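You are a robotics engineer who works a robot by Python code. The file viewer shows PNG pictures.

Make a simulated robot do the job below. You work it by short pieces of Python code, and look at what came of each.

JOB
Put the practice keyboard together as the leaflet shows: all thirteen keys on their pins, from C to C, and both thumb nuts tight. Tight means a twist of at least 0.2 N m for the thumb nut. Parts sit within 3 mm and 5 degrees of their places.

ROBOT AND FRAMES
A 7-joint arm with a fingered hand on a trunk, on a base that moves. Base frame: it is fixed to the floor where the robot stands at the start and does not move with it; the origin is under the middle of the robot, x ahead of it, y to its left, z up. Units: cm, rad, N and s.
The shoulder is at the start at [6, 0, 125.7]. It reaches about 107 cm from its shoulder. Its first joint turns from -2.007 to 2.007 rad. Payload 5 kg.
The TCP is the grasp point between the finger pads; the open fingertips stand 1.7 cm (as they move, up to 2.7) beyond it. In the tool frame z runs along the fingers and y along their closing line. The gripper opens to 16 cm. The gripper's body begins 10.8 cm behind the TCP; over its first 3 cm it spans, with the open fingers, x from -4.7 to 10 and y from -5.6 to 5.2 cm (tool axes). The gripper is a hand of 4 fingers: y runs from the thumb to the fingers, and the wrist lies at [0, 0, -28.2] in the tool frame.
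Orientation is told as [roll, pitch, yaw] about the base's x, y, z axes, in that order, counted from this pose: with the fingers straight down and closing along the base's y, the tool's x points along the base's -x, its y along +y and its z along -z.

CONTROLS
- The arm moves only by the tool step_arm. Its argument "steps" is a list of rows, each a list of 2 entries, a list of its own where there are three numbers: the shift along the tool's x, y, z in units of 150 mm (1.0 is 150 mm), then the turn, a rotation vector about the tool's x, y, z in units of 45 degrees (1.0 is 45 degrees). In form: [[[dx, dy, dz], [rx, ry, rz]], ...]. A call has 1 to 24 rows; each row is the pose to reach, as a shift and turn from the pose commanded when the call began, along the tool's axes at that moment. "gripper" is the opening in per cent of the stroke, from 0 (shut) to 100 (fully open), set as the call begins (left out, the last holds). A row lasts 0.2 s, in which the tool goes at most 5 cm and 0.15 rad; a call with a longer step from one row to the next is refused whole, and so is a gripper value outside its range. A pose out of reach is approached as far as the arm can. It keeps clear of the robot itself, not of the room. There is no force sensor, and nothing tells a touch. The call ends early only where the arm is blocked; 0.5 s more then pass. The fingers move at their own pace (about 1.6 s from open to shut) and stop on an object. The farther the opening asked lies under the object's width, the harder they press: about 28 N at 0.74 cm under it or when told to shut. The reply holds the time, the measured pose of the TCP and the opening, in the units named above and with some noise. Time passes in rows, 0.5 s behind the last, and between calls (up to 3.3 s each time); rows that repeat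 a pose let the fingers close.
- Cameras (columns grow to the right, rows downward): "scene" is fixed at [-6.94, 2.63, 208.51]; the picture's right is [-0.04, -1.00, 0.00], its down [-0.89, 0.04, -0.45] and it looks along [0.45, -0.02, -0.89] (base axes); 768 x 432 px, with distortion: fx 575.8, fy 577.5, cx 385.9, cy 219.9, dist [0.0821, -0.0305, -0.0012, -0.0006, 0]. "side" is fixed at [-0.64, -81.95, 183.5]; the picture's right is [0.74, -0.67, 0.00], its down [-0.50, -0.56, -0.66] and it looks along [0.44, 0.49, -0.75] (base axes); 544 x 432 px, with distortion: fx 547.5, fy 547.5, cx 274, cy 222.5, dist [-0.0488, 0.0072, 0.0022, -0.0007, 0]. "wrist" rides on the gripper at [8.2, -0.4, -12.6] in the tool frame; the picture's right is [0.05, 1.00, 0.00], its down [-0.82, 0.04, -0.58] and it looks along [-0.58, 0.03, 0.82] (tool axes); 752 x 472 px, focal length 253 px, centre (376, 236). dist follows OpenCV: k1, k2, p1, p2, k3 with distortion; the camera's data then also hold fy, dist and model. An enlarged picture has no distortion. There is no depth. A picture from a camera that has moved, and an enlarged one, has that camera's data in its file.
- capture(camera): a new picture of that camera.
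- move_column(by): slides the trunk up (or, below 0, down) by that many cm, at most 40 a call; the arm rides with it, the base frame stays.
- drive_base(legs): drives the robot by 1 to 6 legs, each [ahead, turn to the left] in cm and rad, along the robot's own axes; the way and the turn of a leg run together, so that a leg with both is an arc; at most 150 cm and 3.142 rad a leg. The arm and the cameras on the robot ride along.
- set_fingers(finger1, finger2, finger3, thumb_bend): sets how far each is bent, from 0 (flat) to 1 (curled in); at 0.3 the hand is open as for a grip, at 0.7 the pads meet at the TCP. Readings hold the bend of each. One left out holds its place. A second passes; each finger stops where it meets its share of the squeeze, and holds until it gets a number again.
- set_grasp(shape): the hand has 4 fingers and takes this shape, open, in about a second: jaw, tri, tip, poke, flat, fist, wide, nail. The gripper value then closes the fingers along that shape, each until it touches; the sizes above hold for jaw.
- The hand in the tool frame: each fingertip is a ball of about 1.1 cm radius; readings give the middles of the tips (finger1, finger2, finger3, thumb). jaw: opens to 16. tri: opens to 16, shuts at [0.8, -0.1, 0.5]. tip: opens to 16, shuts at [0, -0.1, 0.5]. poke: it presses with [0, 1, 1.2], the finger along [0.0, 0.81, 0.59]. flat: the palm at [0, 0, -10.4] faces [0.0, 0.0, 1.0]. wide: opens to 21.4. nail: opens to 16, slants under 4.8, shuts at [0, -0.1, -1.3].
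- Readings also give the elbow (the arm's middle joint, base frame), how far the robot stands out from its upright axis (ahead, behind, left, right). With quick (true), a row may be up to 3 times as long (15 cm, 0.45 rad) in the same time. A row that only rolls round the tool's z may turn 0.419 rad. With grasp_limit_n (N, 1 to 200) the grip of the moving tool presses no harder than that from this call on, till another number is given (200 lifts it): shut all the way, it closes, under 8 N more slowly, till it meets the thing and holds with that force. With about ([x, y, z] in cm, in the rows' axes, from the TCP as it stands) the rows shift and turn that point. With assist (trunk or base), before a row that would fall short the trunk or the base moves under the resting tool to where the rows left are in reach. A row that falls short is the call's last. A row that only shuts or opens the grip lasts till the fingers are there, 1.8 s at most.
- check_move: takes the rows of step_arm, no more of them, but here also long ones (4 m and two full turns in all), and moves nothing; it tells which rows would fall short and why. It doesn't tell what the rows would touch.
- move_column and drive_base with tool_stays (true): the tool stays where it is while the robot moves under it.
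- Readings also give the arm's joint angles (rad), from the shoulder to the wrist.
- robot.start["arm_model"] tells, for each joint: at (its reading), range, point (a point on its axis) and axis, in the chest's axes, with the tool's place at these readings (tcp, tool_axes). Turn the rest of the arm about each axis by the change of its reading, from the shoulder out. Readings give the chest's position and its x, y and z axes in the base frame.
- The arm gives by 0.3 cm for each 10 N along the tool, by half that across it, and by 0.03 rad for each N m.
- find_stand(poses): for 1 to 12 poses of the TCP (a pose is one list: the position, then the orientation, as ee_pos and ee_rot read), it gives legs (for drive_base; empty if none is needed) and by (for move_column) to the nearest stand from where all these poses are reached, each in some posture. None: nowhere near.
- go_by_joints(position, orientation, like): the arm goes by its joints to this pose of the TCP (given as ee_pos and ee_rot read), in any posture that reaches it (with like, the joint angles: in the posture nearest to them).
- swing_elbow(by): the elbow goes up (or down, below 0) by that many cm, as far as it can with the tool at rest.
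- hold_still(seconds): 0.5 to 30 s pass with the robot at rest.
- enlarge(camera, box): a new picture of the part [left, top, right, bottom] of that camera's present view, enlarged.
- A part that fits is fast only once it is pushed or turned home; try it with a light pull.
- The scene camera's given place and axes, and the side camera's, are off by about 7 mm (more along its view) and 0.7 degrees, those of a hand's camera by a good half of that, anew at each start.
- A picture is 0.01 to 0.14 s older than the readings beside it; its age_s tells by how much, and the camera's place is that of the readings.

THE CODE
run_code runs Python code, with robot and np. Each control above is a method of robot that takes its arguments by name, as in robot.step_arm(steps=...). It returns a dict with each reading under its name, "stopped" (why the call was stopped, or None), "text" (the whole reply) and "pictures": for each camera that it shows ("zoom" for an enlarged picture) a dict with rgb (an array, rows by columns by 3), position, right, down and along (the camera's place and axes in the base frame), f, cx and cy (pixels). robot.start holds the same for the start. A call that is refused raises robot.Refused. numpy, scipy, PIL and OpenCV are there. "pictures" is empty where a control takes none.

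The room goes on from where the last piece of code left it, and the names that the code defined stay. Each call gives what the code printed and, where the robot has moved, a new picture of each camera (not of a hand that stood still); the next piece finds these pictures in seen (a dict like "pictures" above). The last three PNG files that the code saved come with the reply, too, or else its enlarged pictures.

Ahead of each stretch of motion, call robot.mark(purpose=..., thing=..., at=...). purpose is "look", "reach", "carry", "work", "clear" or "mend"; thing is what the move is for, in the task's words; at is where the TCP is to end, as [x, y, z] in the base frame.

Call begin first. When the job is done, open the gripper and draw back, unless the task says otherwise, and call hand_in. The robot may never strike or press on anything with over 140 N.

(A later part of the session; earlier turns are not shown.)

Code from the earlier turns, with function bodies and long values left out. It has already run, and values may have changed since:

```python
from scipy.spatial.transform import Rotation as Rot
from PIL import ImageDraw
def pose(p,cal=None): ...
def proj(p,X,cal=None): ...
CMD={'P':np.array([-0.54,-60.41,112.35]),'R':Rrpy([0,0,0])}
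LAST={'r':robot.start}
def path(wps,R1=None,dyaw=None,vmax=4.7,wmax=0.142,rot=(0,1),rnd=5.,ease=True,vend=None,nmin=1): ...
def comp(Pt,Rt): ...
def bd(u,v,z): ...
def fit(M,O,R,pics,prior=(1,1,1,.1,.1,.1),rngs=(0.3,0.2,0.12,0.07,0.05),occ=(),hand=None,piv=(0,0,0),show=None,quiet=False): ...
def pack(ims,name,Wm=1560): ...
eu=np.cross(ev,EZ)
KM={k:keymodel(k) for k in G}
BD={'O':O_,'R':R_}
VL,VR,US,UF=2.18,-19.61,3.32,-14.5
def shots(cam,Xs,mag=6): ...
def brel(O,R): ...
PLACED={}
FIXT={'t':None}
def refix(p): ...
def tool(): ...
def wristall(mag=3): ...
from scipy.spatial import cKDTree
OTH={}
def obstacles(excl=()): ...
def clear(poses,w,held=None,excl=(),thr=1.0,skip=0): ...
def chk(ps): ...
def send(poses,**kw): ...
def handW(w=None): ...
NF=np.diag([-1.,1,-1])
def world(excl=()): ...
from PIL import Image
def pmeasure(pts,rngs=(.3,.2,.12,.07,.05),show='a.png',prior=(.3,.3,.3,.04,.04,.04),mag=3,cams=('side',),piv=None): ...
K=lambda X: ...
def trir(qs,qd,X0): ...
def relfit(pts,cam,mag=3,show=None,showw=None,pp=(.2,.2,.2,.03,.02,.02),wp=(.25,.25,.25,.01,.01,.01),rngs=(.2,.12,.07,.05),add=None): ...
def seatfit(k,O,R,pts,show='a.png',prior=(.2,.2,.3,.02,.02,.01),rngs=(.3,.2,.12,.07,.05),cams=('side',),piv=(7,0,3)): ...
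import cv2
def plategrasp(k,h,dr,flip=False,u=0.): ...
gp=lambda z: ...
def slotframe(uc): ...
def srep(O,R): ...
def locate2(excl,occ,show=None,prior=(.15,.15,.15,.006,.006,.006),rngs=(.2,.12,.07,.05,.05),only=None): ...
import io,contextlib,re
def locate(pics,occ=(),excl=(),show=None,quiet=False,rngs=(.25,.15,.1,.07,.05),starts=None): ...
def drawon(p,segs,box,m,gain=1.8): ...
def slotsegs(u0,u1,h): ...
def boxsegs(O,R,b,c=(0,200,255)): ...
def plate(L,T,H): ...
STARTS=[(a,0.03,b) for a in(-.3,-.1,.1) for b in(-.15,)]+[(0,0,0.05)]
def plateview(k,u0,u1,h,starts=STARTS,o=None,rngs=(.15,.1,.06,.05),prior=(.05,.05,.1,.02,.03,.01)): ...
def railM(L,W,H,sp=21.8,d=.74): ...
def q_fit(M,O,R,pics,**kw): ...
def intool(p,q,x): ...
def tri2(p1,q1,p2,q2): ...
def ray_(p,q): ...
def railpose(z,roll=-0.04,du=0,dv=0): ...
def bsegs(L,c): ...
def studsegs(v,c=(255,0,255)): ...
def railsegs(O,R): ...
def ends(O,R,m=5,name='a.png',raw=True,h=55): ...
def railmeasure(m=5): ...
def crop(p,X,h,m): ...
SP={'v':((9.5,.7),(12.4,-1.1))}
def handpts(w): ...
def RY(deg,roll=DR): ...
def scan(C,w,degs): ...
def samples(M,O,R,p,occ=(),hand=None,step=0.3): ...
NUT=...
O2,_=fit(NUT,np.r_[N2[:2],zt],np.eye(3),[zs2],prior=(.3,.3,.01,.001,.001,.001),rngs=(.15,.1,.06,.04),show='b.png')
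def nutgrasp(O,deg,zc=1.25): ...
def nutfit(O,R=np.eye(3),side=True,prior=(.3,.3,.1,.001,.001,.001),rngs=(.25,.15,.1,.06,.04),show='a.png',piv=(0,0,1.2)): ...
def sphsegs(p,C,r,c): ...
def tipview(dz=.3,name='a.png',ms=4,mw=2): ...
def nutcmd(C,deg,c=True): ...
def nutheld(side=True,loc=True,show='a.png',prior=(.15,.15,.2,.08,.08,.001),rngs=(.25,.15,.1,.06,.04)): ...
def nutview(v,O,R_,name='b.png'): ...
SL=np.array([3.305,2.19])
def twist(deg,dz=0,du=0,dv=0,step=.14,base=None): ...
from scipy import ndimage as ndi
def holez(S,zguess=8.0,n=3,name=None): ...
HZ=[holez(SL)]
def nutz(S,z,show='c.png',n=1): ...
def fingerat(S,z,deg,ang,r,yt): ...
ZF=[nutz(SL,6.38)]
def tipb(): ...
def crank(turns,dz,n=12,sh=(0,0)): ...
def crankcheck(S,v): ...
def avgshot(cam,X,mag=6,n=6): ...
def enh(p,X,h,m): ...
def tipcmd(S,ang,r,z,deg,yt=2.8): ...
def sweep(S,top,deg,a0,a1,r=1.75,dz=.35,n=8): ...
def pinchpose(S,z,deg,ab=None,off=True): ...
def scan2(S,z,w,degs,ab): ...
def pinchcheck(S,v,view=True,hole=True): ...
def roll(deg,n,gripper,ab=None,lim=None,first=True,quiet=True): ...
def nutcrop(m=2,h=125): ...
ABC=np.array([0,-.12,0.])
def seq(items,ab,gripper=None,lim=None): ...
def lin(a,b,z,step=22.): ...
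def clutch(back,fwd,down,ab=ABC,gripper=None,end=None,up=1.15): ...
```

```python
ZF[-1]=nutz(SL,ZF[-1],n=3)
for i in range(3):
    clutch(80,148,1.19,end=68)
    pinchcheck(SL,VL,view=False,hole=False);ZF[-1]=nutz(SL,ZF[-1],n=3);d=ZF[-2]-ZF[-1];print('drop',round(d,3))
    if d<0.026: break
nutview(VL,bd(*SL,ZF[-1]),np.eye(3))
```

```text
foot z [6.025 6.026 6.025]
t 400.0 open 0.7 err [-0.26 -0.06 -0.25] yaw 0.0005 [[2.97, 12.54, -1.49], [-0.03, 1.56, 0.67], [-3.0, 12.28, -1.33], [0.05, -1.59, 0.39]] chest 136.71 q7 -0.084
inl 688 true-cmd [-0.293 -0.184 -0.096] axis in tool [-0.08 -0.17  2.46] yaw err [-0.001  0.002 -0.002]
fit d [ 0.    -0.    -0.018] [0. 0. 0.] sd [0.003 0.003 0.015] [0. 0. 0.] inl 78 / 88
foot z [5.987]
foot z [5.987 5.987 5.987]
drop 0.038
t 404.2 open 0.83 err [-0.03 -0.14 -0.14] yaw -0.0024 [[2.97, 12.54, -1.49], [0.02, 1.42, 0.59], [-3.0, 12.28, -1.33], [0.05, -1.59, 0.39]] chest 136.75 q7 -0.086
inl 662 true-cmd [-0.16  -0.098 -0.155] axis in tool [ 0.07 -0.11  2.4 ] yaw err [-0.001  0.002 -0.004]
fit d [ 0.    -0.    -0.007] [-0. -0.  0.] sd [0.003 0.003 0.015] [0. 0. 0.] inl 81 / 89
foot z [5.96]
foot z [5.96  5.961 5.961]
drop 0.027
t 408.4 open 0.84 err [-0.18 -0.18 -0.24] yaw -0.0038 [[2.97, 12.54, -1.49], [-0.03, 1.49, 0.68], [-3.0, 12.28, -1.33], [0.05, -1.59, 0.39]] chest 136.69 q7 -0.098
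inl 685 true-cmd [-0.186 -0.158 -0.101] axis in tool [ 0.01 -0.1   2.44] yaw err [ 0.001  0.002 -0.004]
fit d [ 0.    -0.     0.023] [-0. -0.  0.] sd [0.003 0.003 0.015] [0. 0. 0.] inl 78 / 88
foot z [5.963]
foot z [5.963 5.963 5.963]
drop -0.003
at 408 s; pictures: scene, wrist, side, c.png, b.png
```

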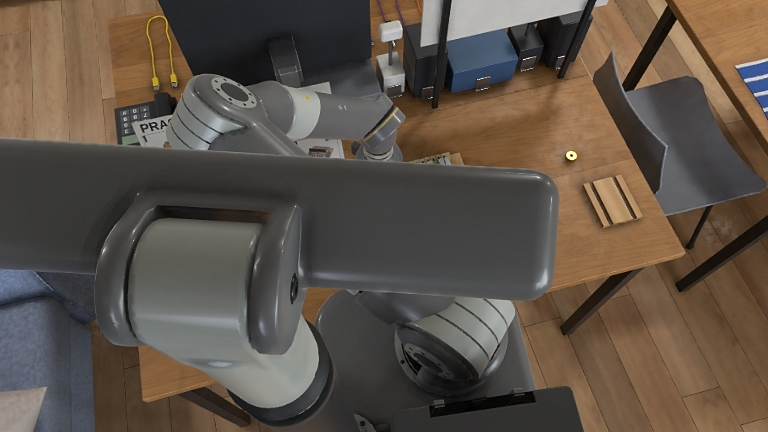

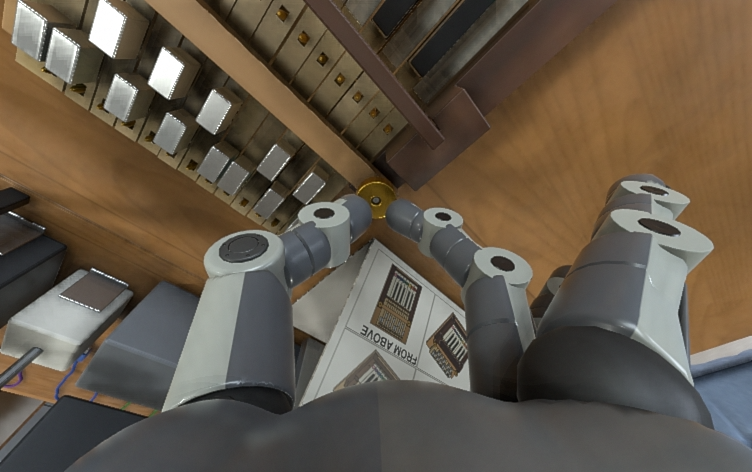

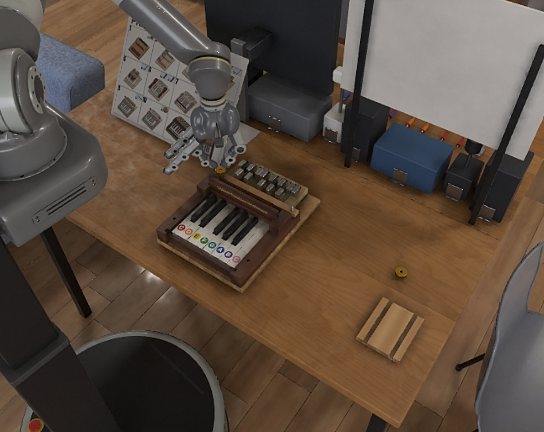

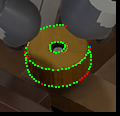

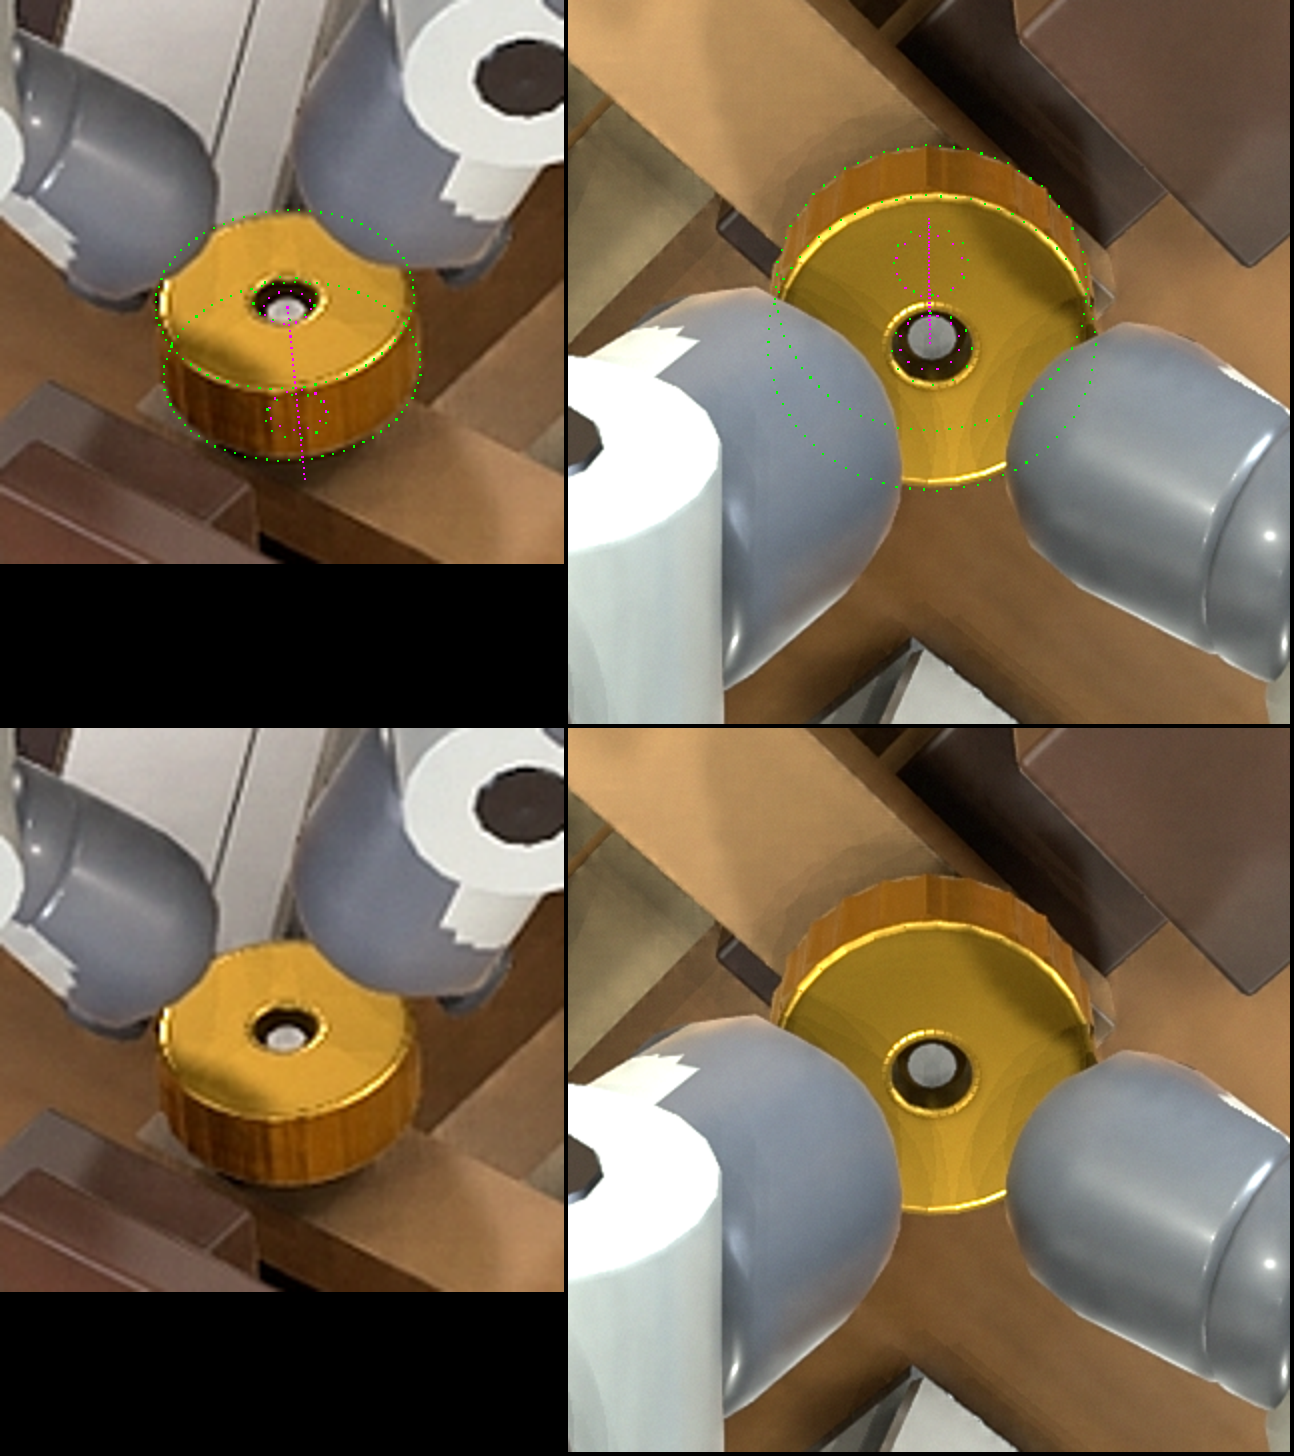

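```python
ABT=np.array([0,-.14,0.]);P,R=tool();OFF=np.array([-.2,-.15,-.14])
robot.mark(purpose='work',thing='thumb nut',at=list(map(float,bd(*SL,8.05))))
P1,R1=pinchpose(SL,10.0,22,ABT);Pt,Rt=pinchpose(SL,8.08,22,ABT)
ps=path([P1],R1,nmin=4)+[(P1+(Pt-P1)*f,Rt) for f in(.3,.7,1)]
clear(ps[4:],3.2,thr=.6,skip=1)
send(ps,gripper=20.5)
def knurl(S,z,n=24):
    """phase of the knurl's ridges in the board frame, degrees modulo 15"""
    X=bd(*S,z+1.2);p=avgshot('wrist',X,6,3);p['rgb']=p['rgb'].astype(np.uint8)
    O,_=fit(NUT,bd(*S,z),np.eye(3),[p],hand=handW(),prior=(.1,.1,.02,.0001,.0001,.0001),rngs=(.12,.08,.05),quiet=True)
    o,_=pose(p);a0=np.arctan2(*(o-O)[[1,0]]);a=a0+np.radians(np.arange(-52.5,52.5,.25));g=p['rgb'].astype(np.float32).mean(2);out=[]
    def samp(r,zz):
        q=(proj(p,O+np.c_[r*np.cos(a),r*np.sin(a),np.full(len(a),zz)])-.5).astype(np.float32);return cv2.remap(g,q[None,:,0],q[None,:,1],cv2.INTER_LINEAR)[0]
    I=np.mean([samp(1.365,zz) for zz in np.linspace(.85,1.5,10)],0);I=np.log(I);d=np.gradient(ndi.gaussian_filter1d(I,2));e=np.abs(d);w=np.hanning(len(a));ab=a-np.arctan2(eu[1],eu[0])
    for s_ in(I-ndi.gaussian_filter1d(I,40),e-e.mean()):
        c=(s_*w*np.exp(1j*n*ab)).sum()/w.sum();out.append((round(float(np.degrees(np.angle(c))/n%(360/n)),2),round(float(abs(c)/s_.std()),2)))
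    print('knurl',out);return out
pinchcheck(SL,VL,view=True,hole=False);KN=[knurl(SL,5.96)];ims=[nutcrop()]
```

```text
clearance {('k2', 'hand'): (0.22, 3)}
t 410.2 stop None pos [57.04  1.51 87.98] err [-0.21 -0.02 -0.15] roterr [-0.002  0.004 -0.005] open 3.16 q [-0.82  1.29 -0.8   1.99 -1.32 -0.88  0.23] chest 136.65
  tips [[2.97, 12.54, -1.49], [-0.03, 2.74, 0.74], [-3.0, 12.28, -1.33], [-0.02, -2.84, 0.37]]
inl 538 true-cmd [-0.145 -0.13  -0.161] axis in tool [ 0.05 -0.13  0.38] yaw err [-0.005  0.009 -0.007]
fit d [-0.     0.     0.024] [-0. -0.  0.] sd [0.003 0.003 0.012] [0. 0. 0.] inl 99 / 103
foot z [5.967]
knurl [(13.76, 0.2), (0.88, 0.15)]
at 410 s; pictures: scene, wrist, side, c.png, b.png
```

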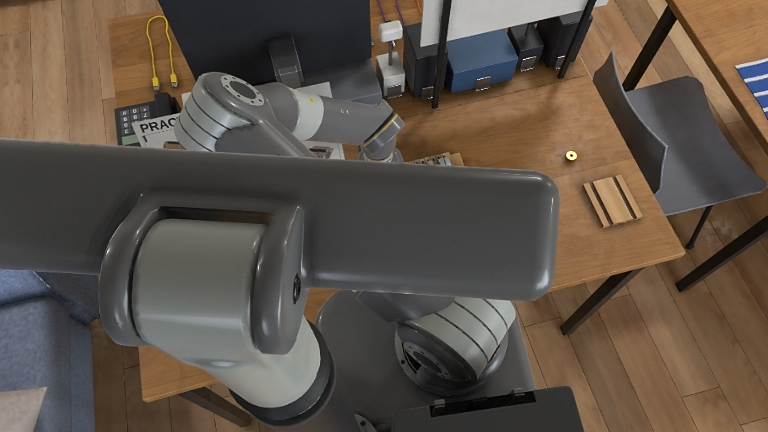

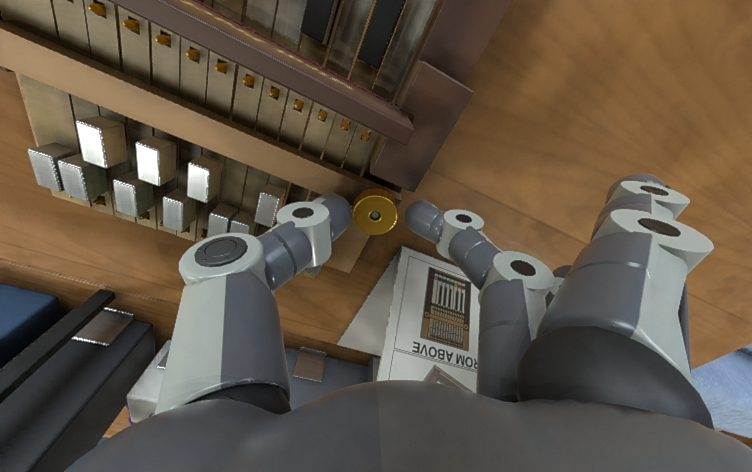

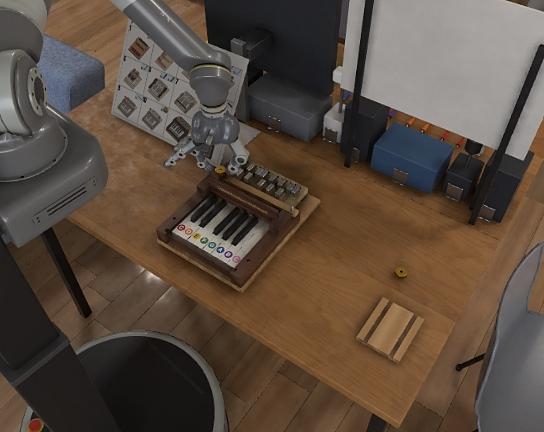

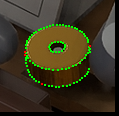

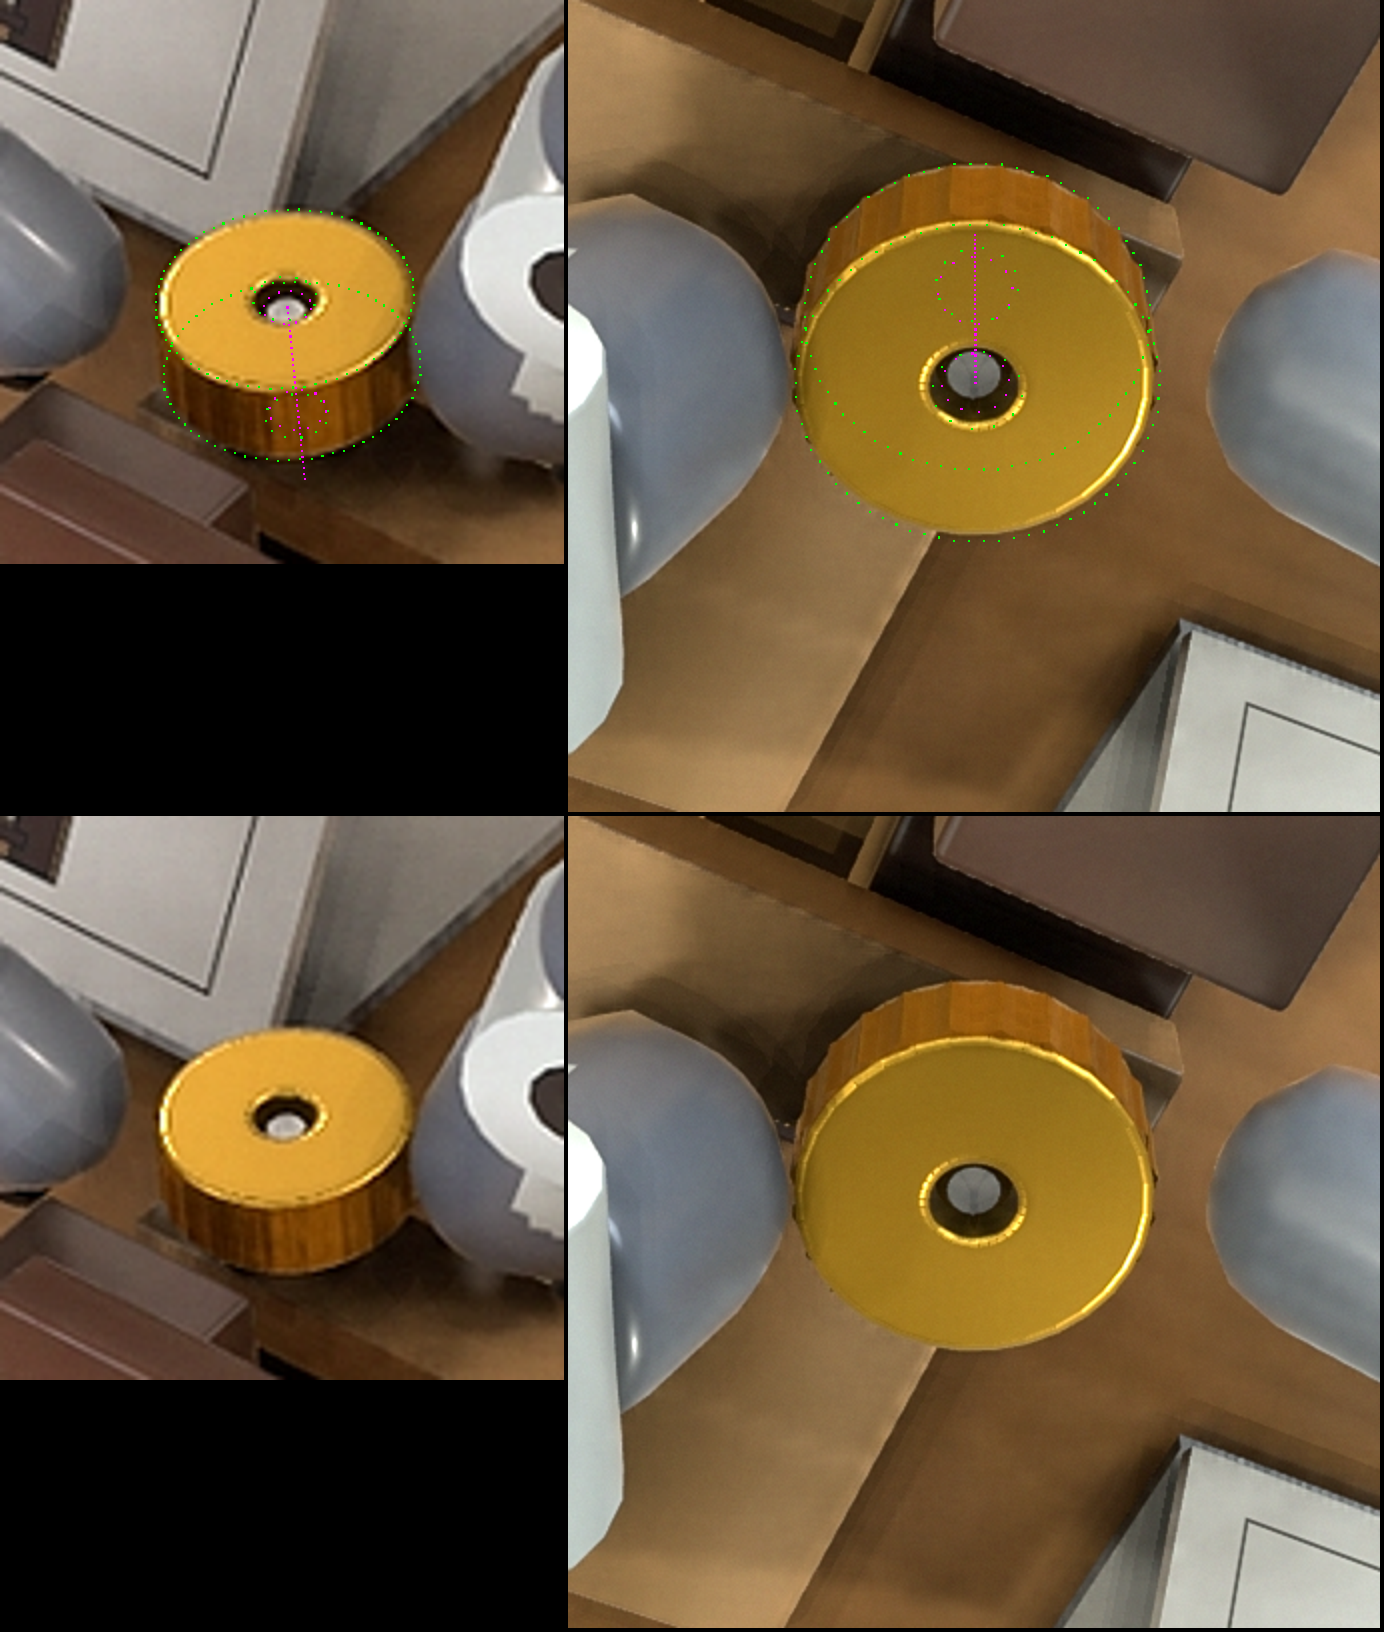

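```python
def knurl(S,z,n=24,tag=None):
    X=bd(*S,z+1.2);p=avgshot('wrist',X,6,3);p['rgb']=p['rgb'].astype(np.uint8)
    O,_=fit(NUT,bd(*S,z),np.eye(3),[p],hand=handW(),prior=(.1,.1,.02,.0001,.0001,.0001),rngs=(.12,.08,.05),quiet=True)
    o,_=pose(p);y0=np.arctan2(eu[1],eu[0]);a0=np.degrees(np.arctan2(*(o-O)[[1,0]])-y0);c0=15*np.round(a0/15);ad=c0+np.arange(-60,60,.125);a=np.radians(ad)+y0
    zz=np.linspace(1.8,.45,110);G=np.stack([O+np.c_[1.365*np.cos(a),1.365*np.sin(a),np.full(len(a),z_)] for z_ in zz]);q=(proj(p,G.reshape(-1,3)).reshape(len(zz),-1,2)-.5).astype(np.float32)
    U=cv2.remap(p['rgb'],q[...,0],q[...,1],cv2.INTER_CUBIC);im=Image.fromarray((255*np.clip(U/160.,0,1)**.7).astype(np.uint8));d=ImageDraw.Draw(im)
    for k in range(0,960,120): d.line([k,0,k,8],fill=(0,255,255));d.line([k,102,k,110],fill=(0,255,255))
    d.text((2,45),f'{tag} from {c0-60:.0f}',fill=(255,255,255));return im
KI=[knurl(SL,5.96,tag='before')];pack(KI,'a.png',1000)
```

```text
at 410 s; pictures: a.png
```

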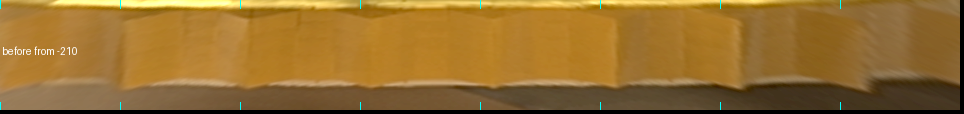

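```python
def yawerr():
    FIXT['t']=None;b=io.StringIO()
    with contextlib.redirect_stdout(b): locate(wristall(),starts=STARTS[1:])
    P,R=tool();r=LAST['r'];Re=Rot.from_euler('xyz',r['ee_rot']).as_matrix()@NF
    print('inl',max(int(x) for x in re.findall(r'inl (\d+)',b.getvalue())),'true-cmd',(P-CMD['P']).round(3),'yaw by camera',Rot.from_matrix(R@CMD['R'].T).as_rotvec().round(4),'by reading',Rot.from_matrix(Re@CMD['R'].T).as_rotvec().round(4),'q7',r['joint angles'][6])
roll(48,5,0,ab=ABT,lim=20);yawerr();KI.append(knurl(SL,5.96,tag='loaded'));ims.append(nutcrop());pack(KI,'a.png',1000);pack(ims,'b.png',1600)
```

```text
t 412.4 open 2.2 err [-0.04 -0.16 -0.13] yaw 0.0049 [0.0, 1.94, 0.58] [0.06, -2.4, 0.37] chest 136.68
inl 696 true-cmd [-0.179 -0.192 -0.159] yaw by camera [-0.005  0.002  0.016] by reading [-0.005  0.003  0.004] q7 1.033
at 412 s; pictures: scene, wrist, side, a.png, b.png
```

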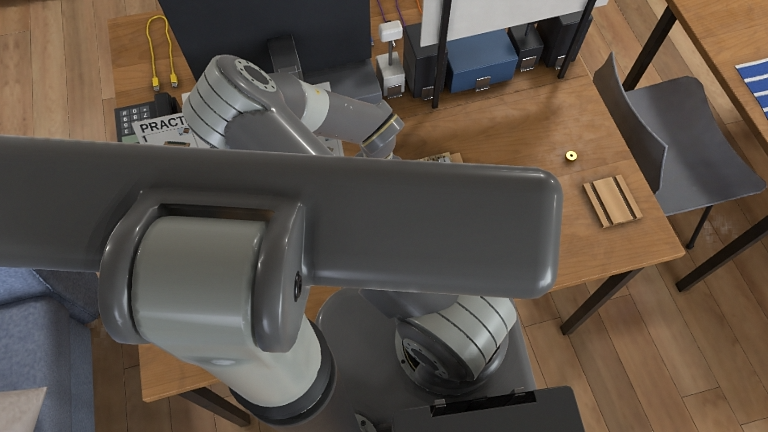

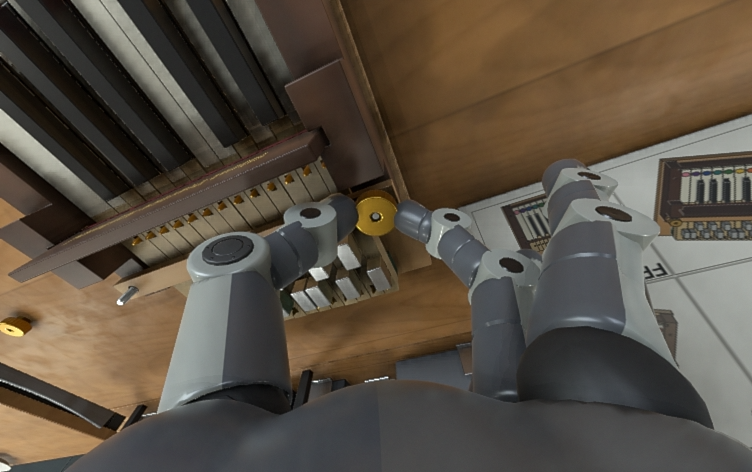

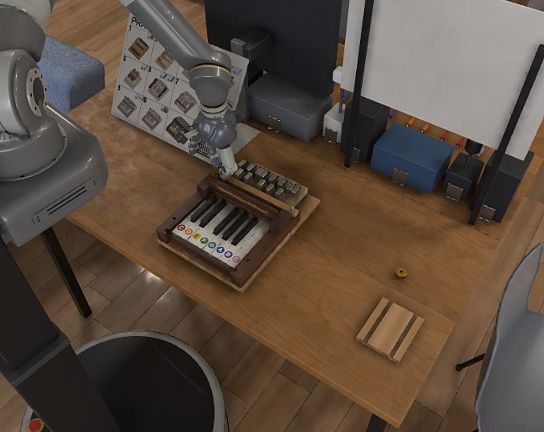

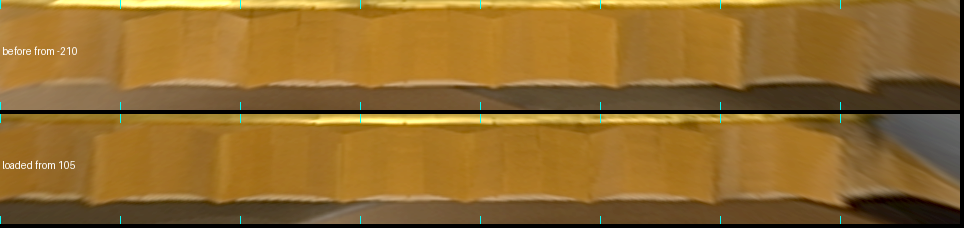

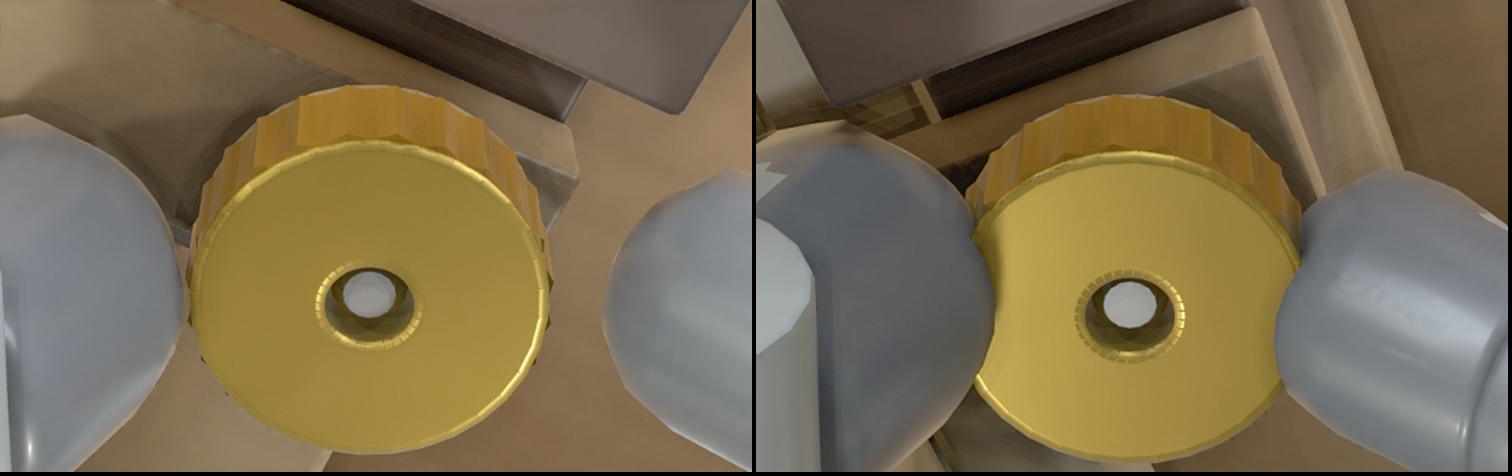

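```python
def boardside():
    pics=shots('side',[bd(u,v,z) for u in(-19.5,13) for v in(4,-21.5) for z in(0,7)],6)
    O,R=fit(world(['rack','n2']),BD['O'],BD['R'],pics,hand=handW(),prior=(.2,.2,.001,.0001,.0001,.01),piv=(3.3,2.2,5),rngs=(.2,.12,.07,.05));return O,R
boardside()
ql=np.array(LAST['r']['joint angles'])
r=seq([(0,0)],ABT,gripper=20.5);yawerr();print(np.array(r['joint angles'])-ql)
KI.append(knurl(SL,5.96,tag='released'));pack(KI,'a.png',1000);boardside();
```

```text
fit d [0.008 0.008 0.   ] [-0.  0.  0.] sd [0.006 0.004 0.001] [0. 0. 0.] inl 1071 / 1591
t 413.6 open 3.32 err [-0.19 -0.11 -0.22] yaw -0.0014 [[2.98, 10.33, 0.06], [0.02, 2.65, 0.64], [-3.03, 10.5, 0.02], [0.05, -2.98, 0.38]] chest 136.68 q7 1.042
inl 689 true-cmd [-0.208 -0.155 -0.167] yaw by camera [-0.006  0.    -0.004] by reading [-0.007  0.002 -0.004] q7 1.042
[ 0.002  0.     0.    -0.002 -0.002  0.     0.009]
fit d [0.008 0.008 0.   ] [-0.  0.  0.] sd [0.006 0.004 0.001] [0. 0. 0.] inl 1074 / 1590
at 414 s; pictures: scene, wrist, side, a.png
```

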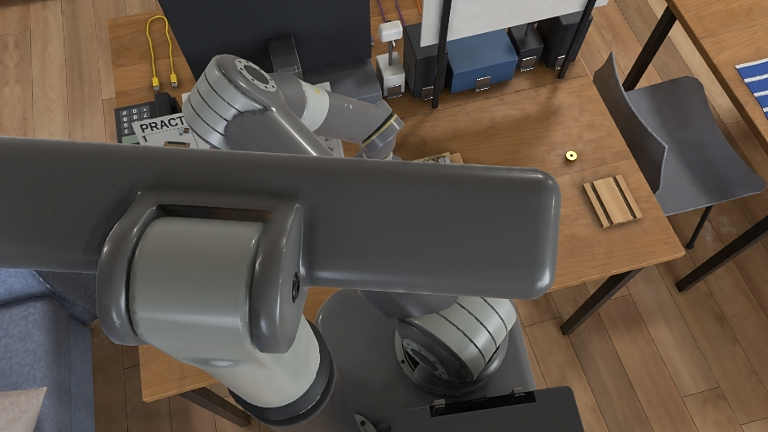

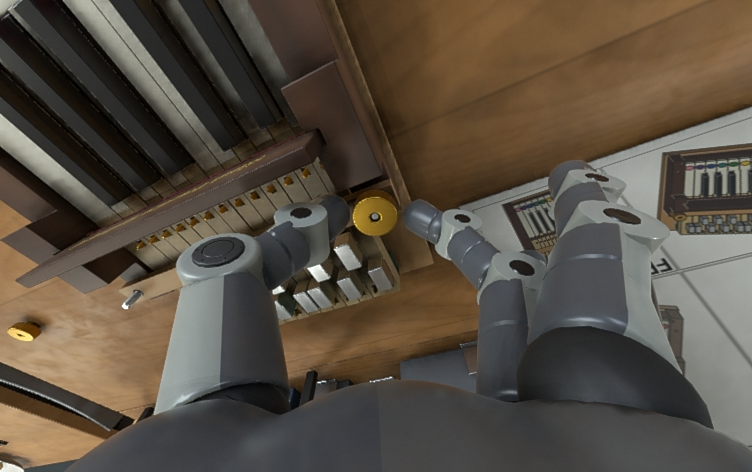

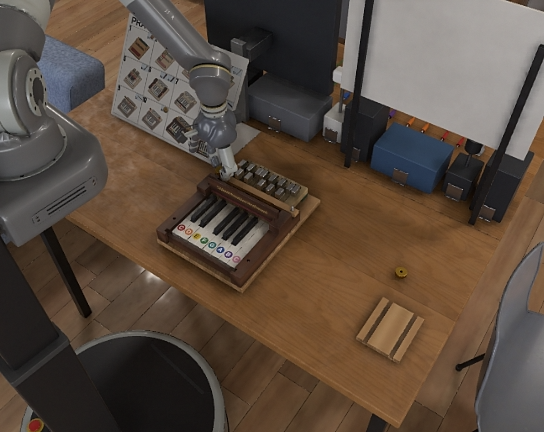

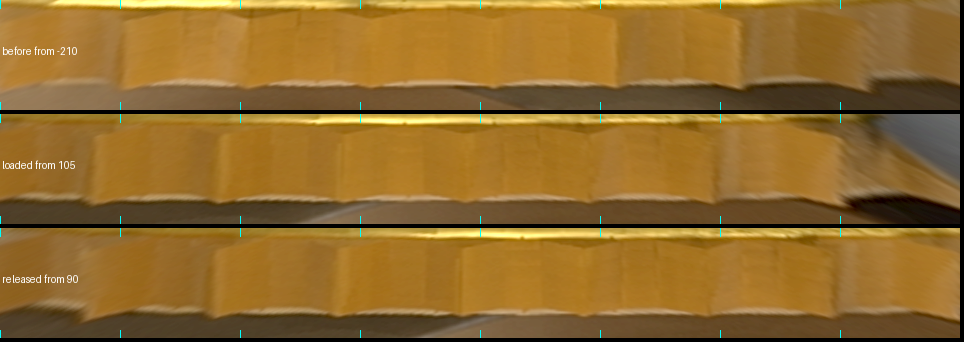

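```python
PLACED['nL']=(bd(*SL,5.96),np.eye(3));KM['nL']=dict(NUT,E=[],H=[],C=[]);KM['nL'].pop('nut')
print(brel(O2,np.eye(3))[0],OTH.keys(),np.array(KM['rack']['B'])[:1])
SP['v']=((9.5,.7),(12.4,-1.1))
D=obstacles(('n2',));names=np.concatenate([[k]*len(v) for k,v in D.items()]);tr=cKDTree(np.vstack(list(D.values())))
print(D['rack'].min(0),D['rack'].max(0))
h=handpts(4.4)
for a in range(60,220,15):
    P,R=nutgrasp(O2,a,1.3);d,j=tr.query(P+h[:,:3]@R.T);d=d-h[:,3];m=d.argmin();print(a,d[m].round(1),names[j[m]],end=' | ')
Pg,Rg=nutgrasp(O2,170,1.3);Ph=Pg+[0,0,3.3];P0=CMD['P'].copy()
ps=path([P0+[0,0,5.2],bd(5,-8,14.5),Ph+[0,0,5],Ph],Rg,dyaw=196,rot=(.1,.93),rnd=5);print(len(ps))
clear(ps,4.2,thr=2.5);print(chk(ps+[(Pg,Rg)]))
```

```text
[  5.024 -48.413  -0.   ] dict_keys(['rack', 'n2']) [[[ 37.5  49.6]
  [-71.8 -61.9]
  [  0.    1.2]]]
[ 50.454 -61.534  79.911] [ 64.469 -49.167  81.111]
60 0.9 rack | 75 -0.5 rack | 90 -0.5 rack | 105 -0.5 rack | 120 -0.5 rack | 135 -0.5 rack | 150 -0.1 rack | 165 1.7 rack | 180 4.1 rack | 195 6.6 rack | 210 5.7 rack | 28
clearance {('nL', 'hand'): (0.4, 1), ('leaflet', 'hand'): (1.42, 1), ('cL', 'hand'): (1.94, 1), ('name', 'hand'): (1.51, 14), ('n2', 'hand'): (2.21, 28)}
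every row is in reach
at 414 s; pictures: scene, wrist, side
```

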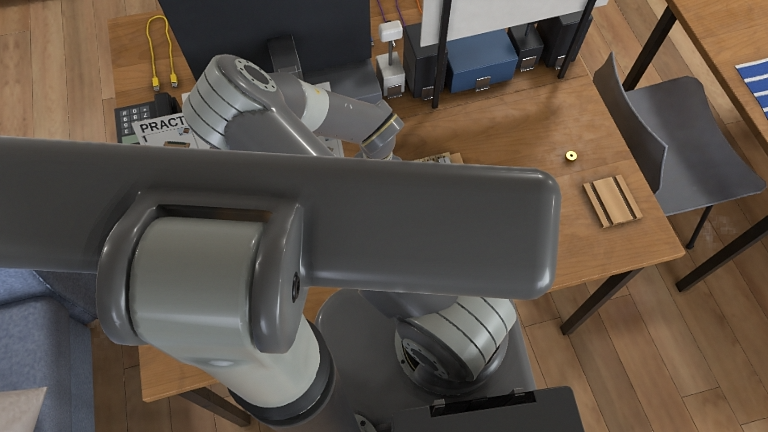

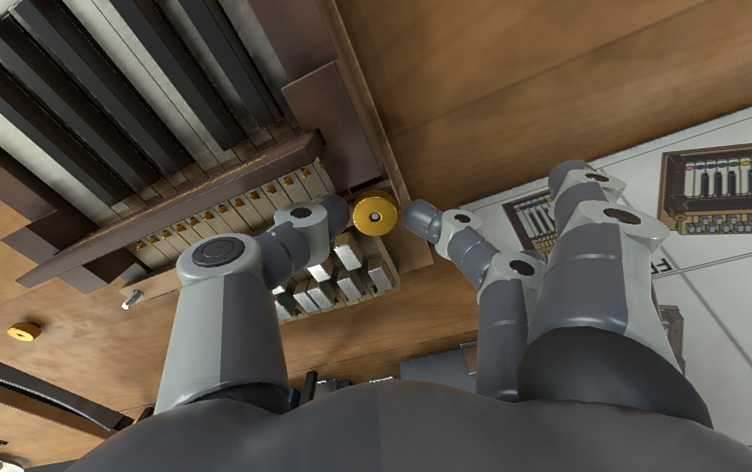

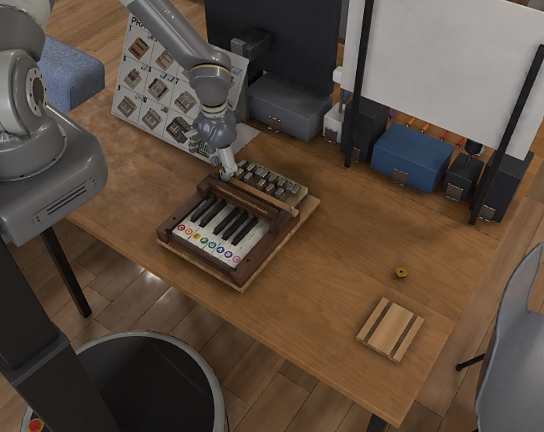

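```python
Pg,Rg=nutgrasp(O2,182,1.3);Ph=Pg+[.15,.05,3.3]
robot.mark(purpose='reach',thing='thumb nut',at=list(map(float,Pg)))
ps=[(P0+[0,0,1.2],CMD['R'])];sv=dict(CMD);CMD['P']=ps[0][0]
ps+=path([P0+[0,0,5.6],bd(5,-8,15),Ph+[0,0,5],Ph],Rg,dyaw=208,rot=(.06,.95),rnd=5);CMD.update(sv)
print(len(ps),chk(ps+[(Pg,Rg)]));clear(ps,4.2,thr=2.5)
k=len(ps)-22;send(ps[:k]);send(ps[k:],gripper=26)
FIXT['t']=None
O,_=nutfit(O2,side=False,prior=(.4,.4,.3,.001,.001,.001),rngs=(.4,.25,.15,.1,.06,.04));P,R=tool();print(O-O2,R.T@(O-P))
```

```text
30 every row is in reach
clearance {('nL', 'hand'): (0.35, 1), ('leaflet', 'hand'): (1.28, 1), ('cL', 'hand'): (1.75, 1), ('name', 'hand'): (1.63, 1), ('n2', 'hand'): (2.24, 30)}
t 415.7 stop None pos [60.98 -9.4  94.51] err [-0.21 -0.23 -0.11] roterr [-0.001  0.005  0.003] open 3.31 q [-0.6   1.19 -0.9   1.96 -1.48 -0.98  0.2 ] chest 136.54
  tips [[2.97, 12.42, -1.53], [-0.02, 2.63, 0.58], [-2.96, 12.41, -1.55], [0.05, -2.94, 0.45]]
t 420.6 stop None pos [ 70.13 -47.87  85.33] err [-0.3  -0.21 -0.02] roterr [-0.004 -0.001  0.   ] open 4.2 q [ 0.28  1.67 -1.03  0.96 -1.5  -1.22 -2.59] chest 137.08
  tips [[2.97, 12.42, -1.53], [-0.03, 3.15, 0.64], [-2.96, 12.41, -1.55], [0.07, -3.41, 0.45]]
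fit d [-0.277 -0.254 -0.384] [ 0. -0.  0.] sd [0.021 0.01  0.047] [0.001 0.001 0.001] inl 72 / 108
[-0.277 -0.254 -0.384] [-0.143 -0.243  5.801]
at 421 s; pictures: scene, wrist, side, a.png
```

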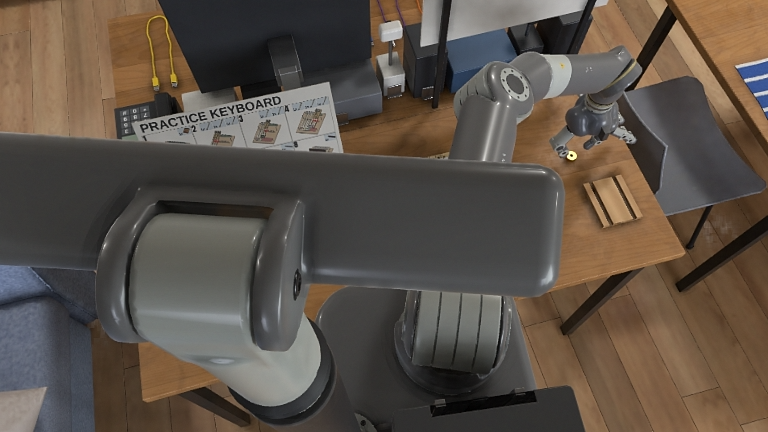

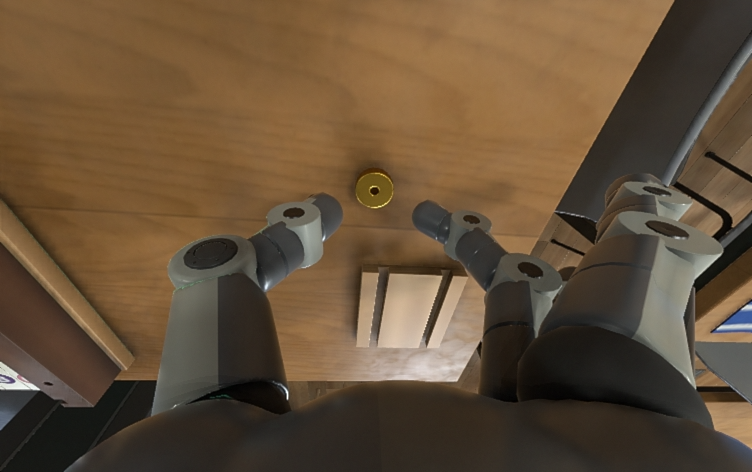

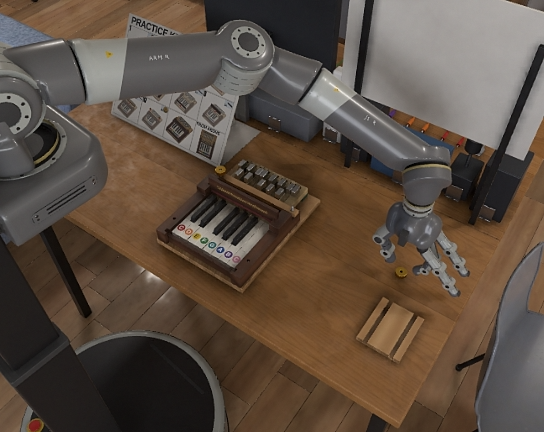

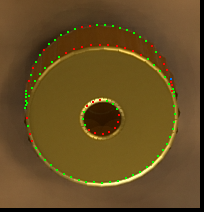

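```python
def nutmulti(O0,R0=np.eye(3),pz=.15,side=False,pr=.001):
    cs=[O0+np.array([x,y,z]) for x in(-1.9,1.9) for y in(-1.9,1.9) for z in(0,1.8)]
    pics=[refix(p) for p in shots('wrist',cs,5)]+(shots('side',cs,6) if side else []);best=None;P,R=tool()
    for dx in(-.3,-.15,0,.15,.3):
        for dz in(-.2,0,.2):
            b=io.StringIO()
            with contextlib.redirect_stdout(b): O,Rn=fit(NUT,O0+R[:,0]*dx+[0,0,dz],R0,pics,hand=handW(),prior=(.3,.3,pz,pr,pr,.001),rngs=(.25,.15,.1,.06,.04),piv=(0,0,1.2))
            n=int(re.search(r'inl (\d+)',b.getvalue()).group(1));print(n,(O-O0).round(2),end=' ')
            if best is None or n>best[0]: best=(n,O,Rn)
    O,Rn=fit(NUT,best[1],best[2],pics,hand=handW(),prior=(.3,.3,pz,pr,pr,.001),rngs=(.06,.04),piv=(0,0,1.2),show='a.png');return O,Rn
O,_=nutmulti(O2+[0,-.2,0]);P,R=tool();print(O-O2,R.T@(O-P));tipview(dz=.15,name='b.png')
```

```text
84 [-0.26 -0.03 -0.28] 95 [-0.16 -0.02 -0.03] 91 [-0.14 -0.01 -0.  ] 75 [-0.26 -0.04 -0.33] 94 [-0.16 -0.02 -0.03] 91 [-0.14 -0.01 -0.  ] 77 [-0.26 -0.04 -0.33] 94 [-0.15 -0.02 -0.03] 92 [-0.14 -0.01  0.  ] 31 [ 0.08  0.1  -0.22] 76 [-0.24 -0.03 -0.25] 93 [-0.14 -0.01  0.  ] 32 [ 0.08  0.08 -0.23] 27 [0.15 0.14 0.01] 21 [0.12 0.11 0.23] fit d [0.003 0.    0.004] [ 0. -0.  0.] sd [0.018 0.008 0.04 ] [0.001 0.001 0.001] inl 93 / 108
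[-0.153 -0.217 -0.03 ] [-0.013 -0.232  5.447]
at 421 s; pictures: a.png, b.png
```

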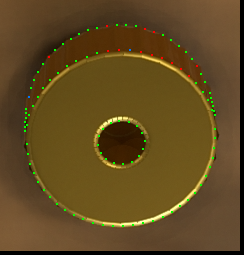

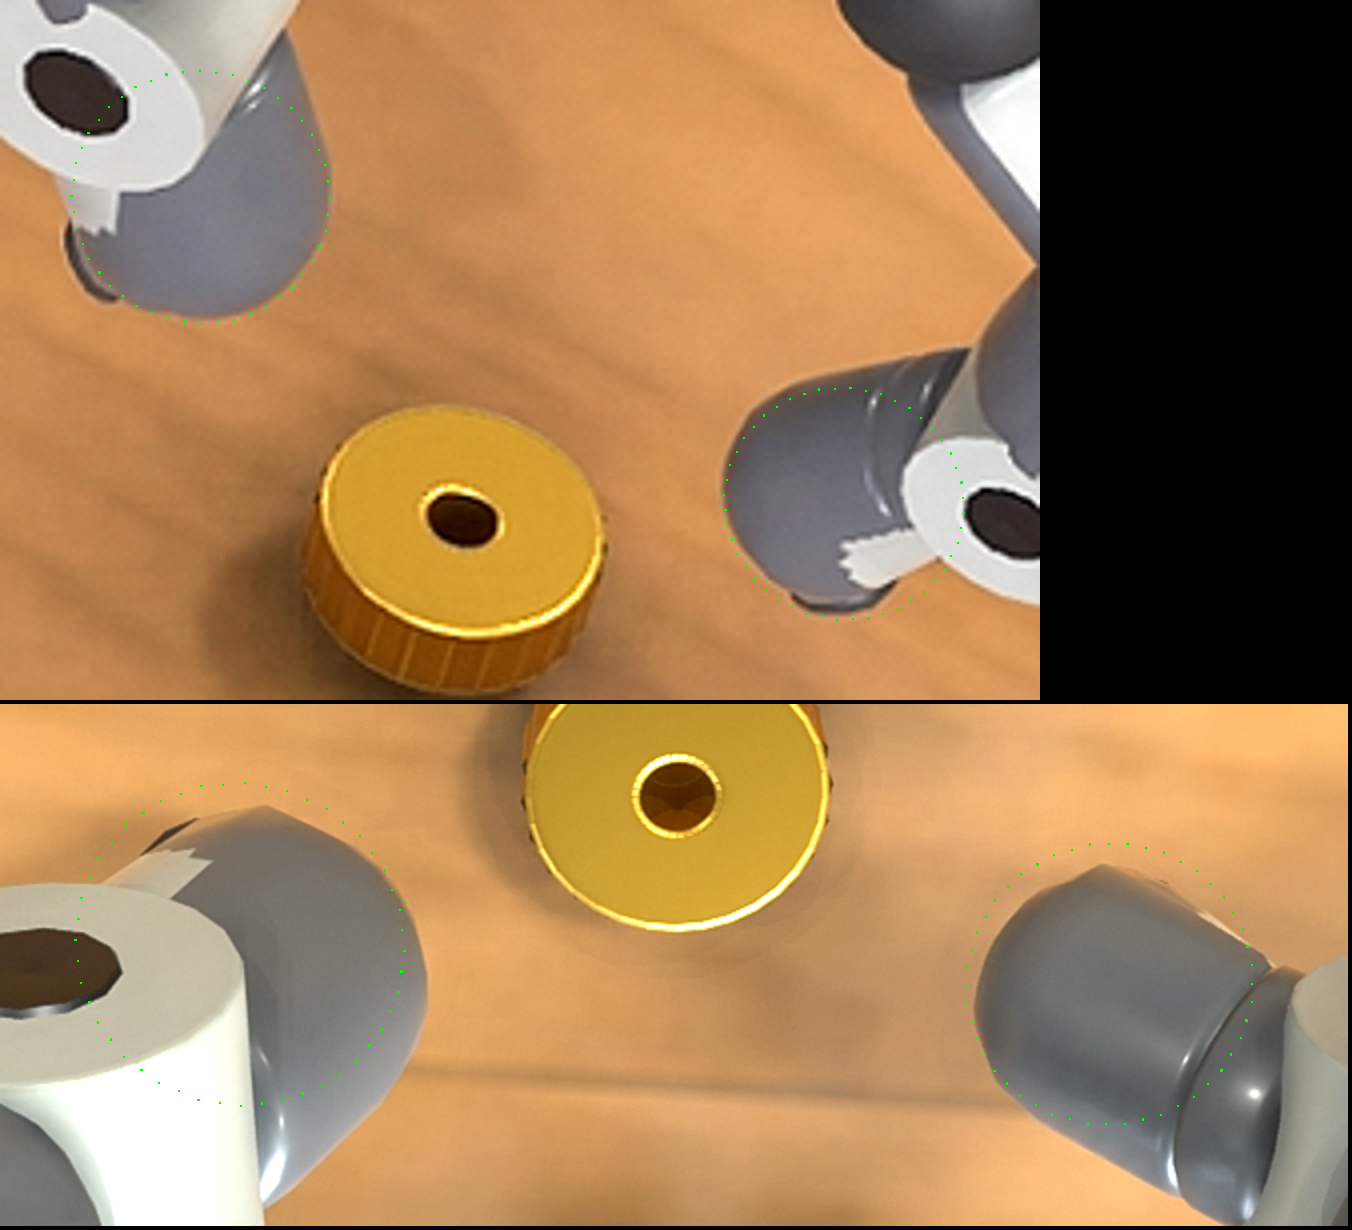

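```python
On=O.copy();Pg,Rg=nutgrasp(On,182,1.25);Pt,Rt=comp(Pg,Rg)
send(path([Pt+[0,0,1.3],Pt],Rt,rnd=1,vmax=2))
FIXT['t']=None;O,_=nutmulti(On);P,R=tool();print();print(O-On,'nut in tool',R.T@(O+[0,0,1.2]-P));tipview(dz=.15,name='b.png')
```

```text
t 421.4 stop None pos [ 69.92 -47.75  81.99] err [-0.51 -0.04 -0.  ] roterr [0.002 0.004 0.001] open 4.22 q [ 0.32  1.73 -1.02  0.86 -1.5  -1.2  -2.56] chest 137.08
  tips [[2.97, 12.42, -1.53], [-0.03, 3.15, 0.64], [-2.96, 12.41, -1.55], [0.07, -3.41, 0.45]]
99 [-0.04  0.15 -0.17] 35 [-0.38  0.05  0.05] 33 [-0.28  0.07  0.27] 99 [-0.04  0.15 -0.17] 98 [-0.03  0.15 -0.15] 32 [-0.28  0.07  0.28] 100 [-0.04  0.15 -0.17] 99 [-0.03  0.15 -0.15] 98 [-0.02  0.16 -0.13] 99 [-0.03  0.15 -0.16] 98 [-0.03  0.15 -0.15] 98 [-0.02  0.16 -0.13] 74 [-0.08  0.11 -0.32] 98 [-0.03  0.15 -0.15] 98 [-0.02  0.16 -0.13] fit d [0.003 0.001 0.005] [ 0. -0.  0.] sd [0.017 0.008 0.032] [0.001 0.001 0.001] inl 99 / 108

[-0.034  0.152 -0.16 ] nut in tool [ 0.164 -0.038  1.071]
at 421 s; pictures: scene, wrist, side, a.png, b.png
```

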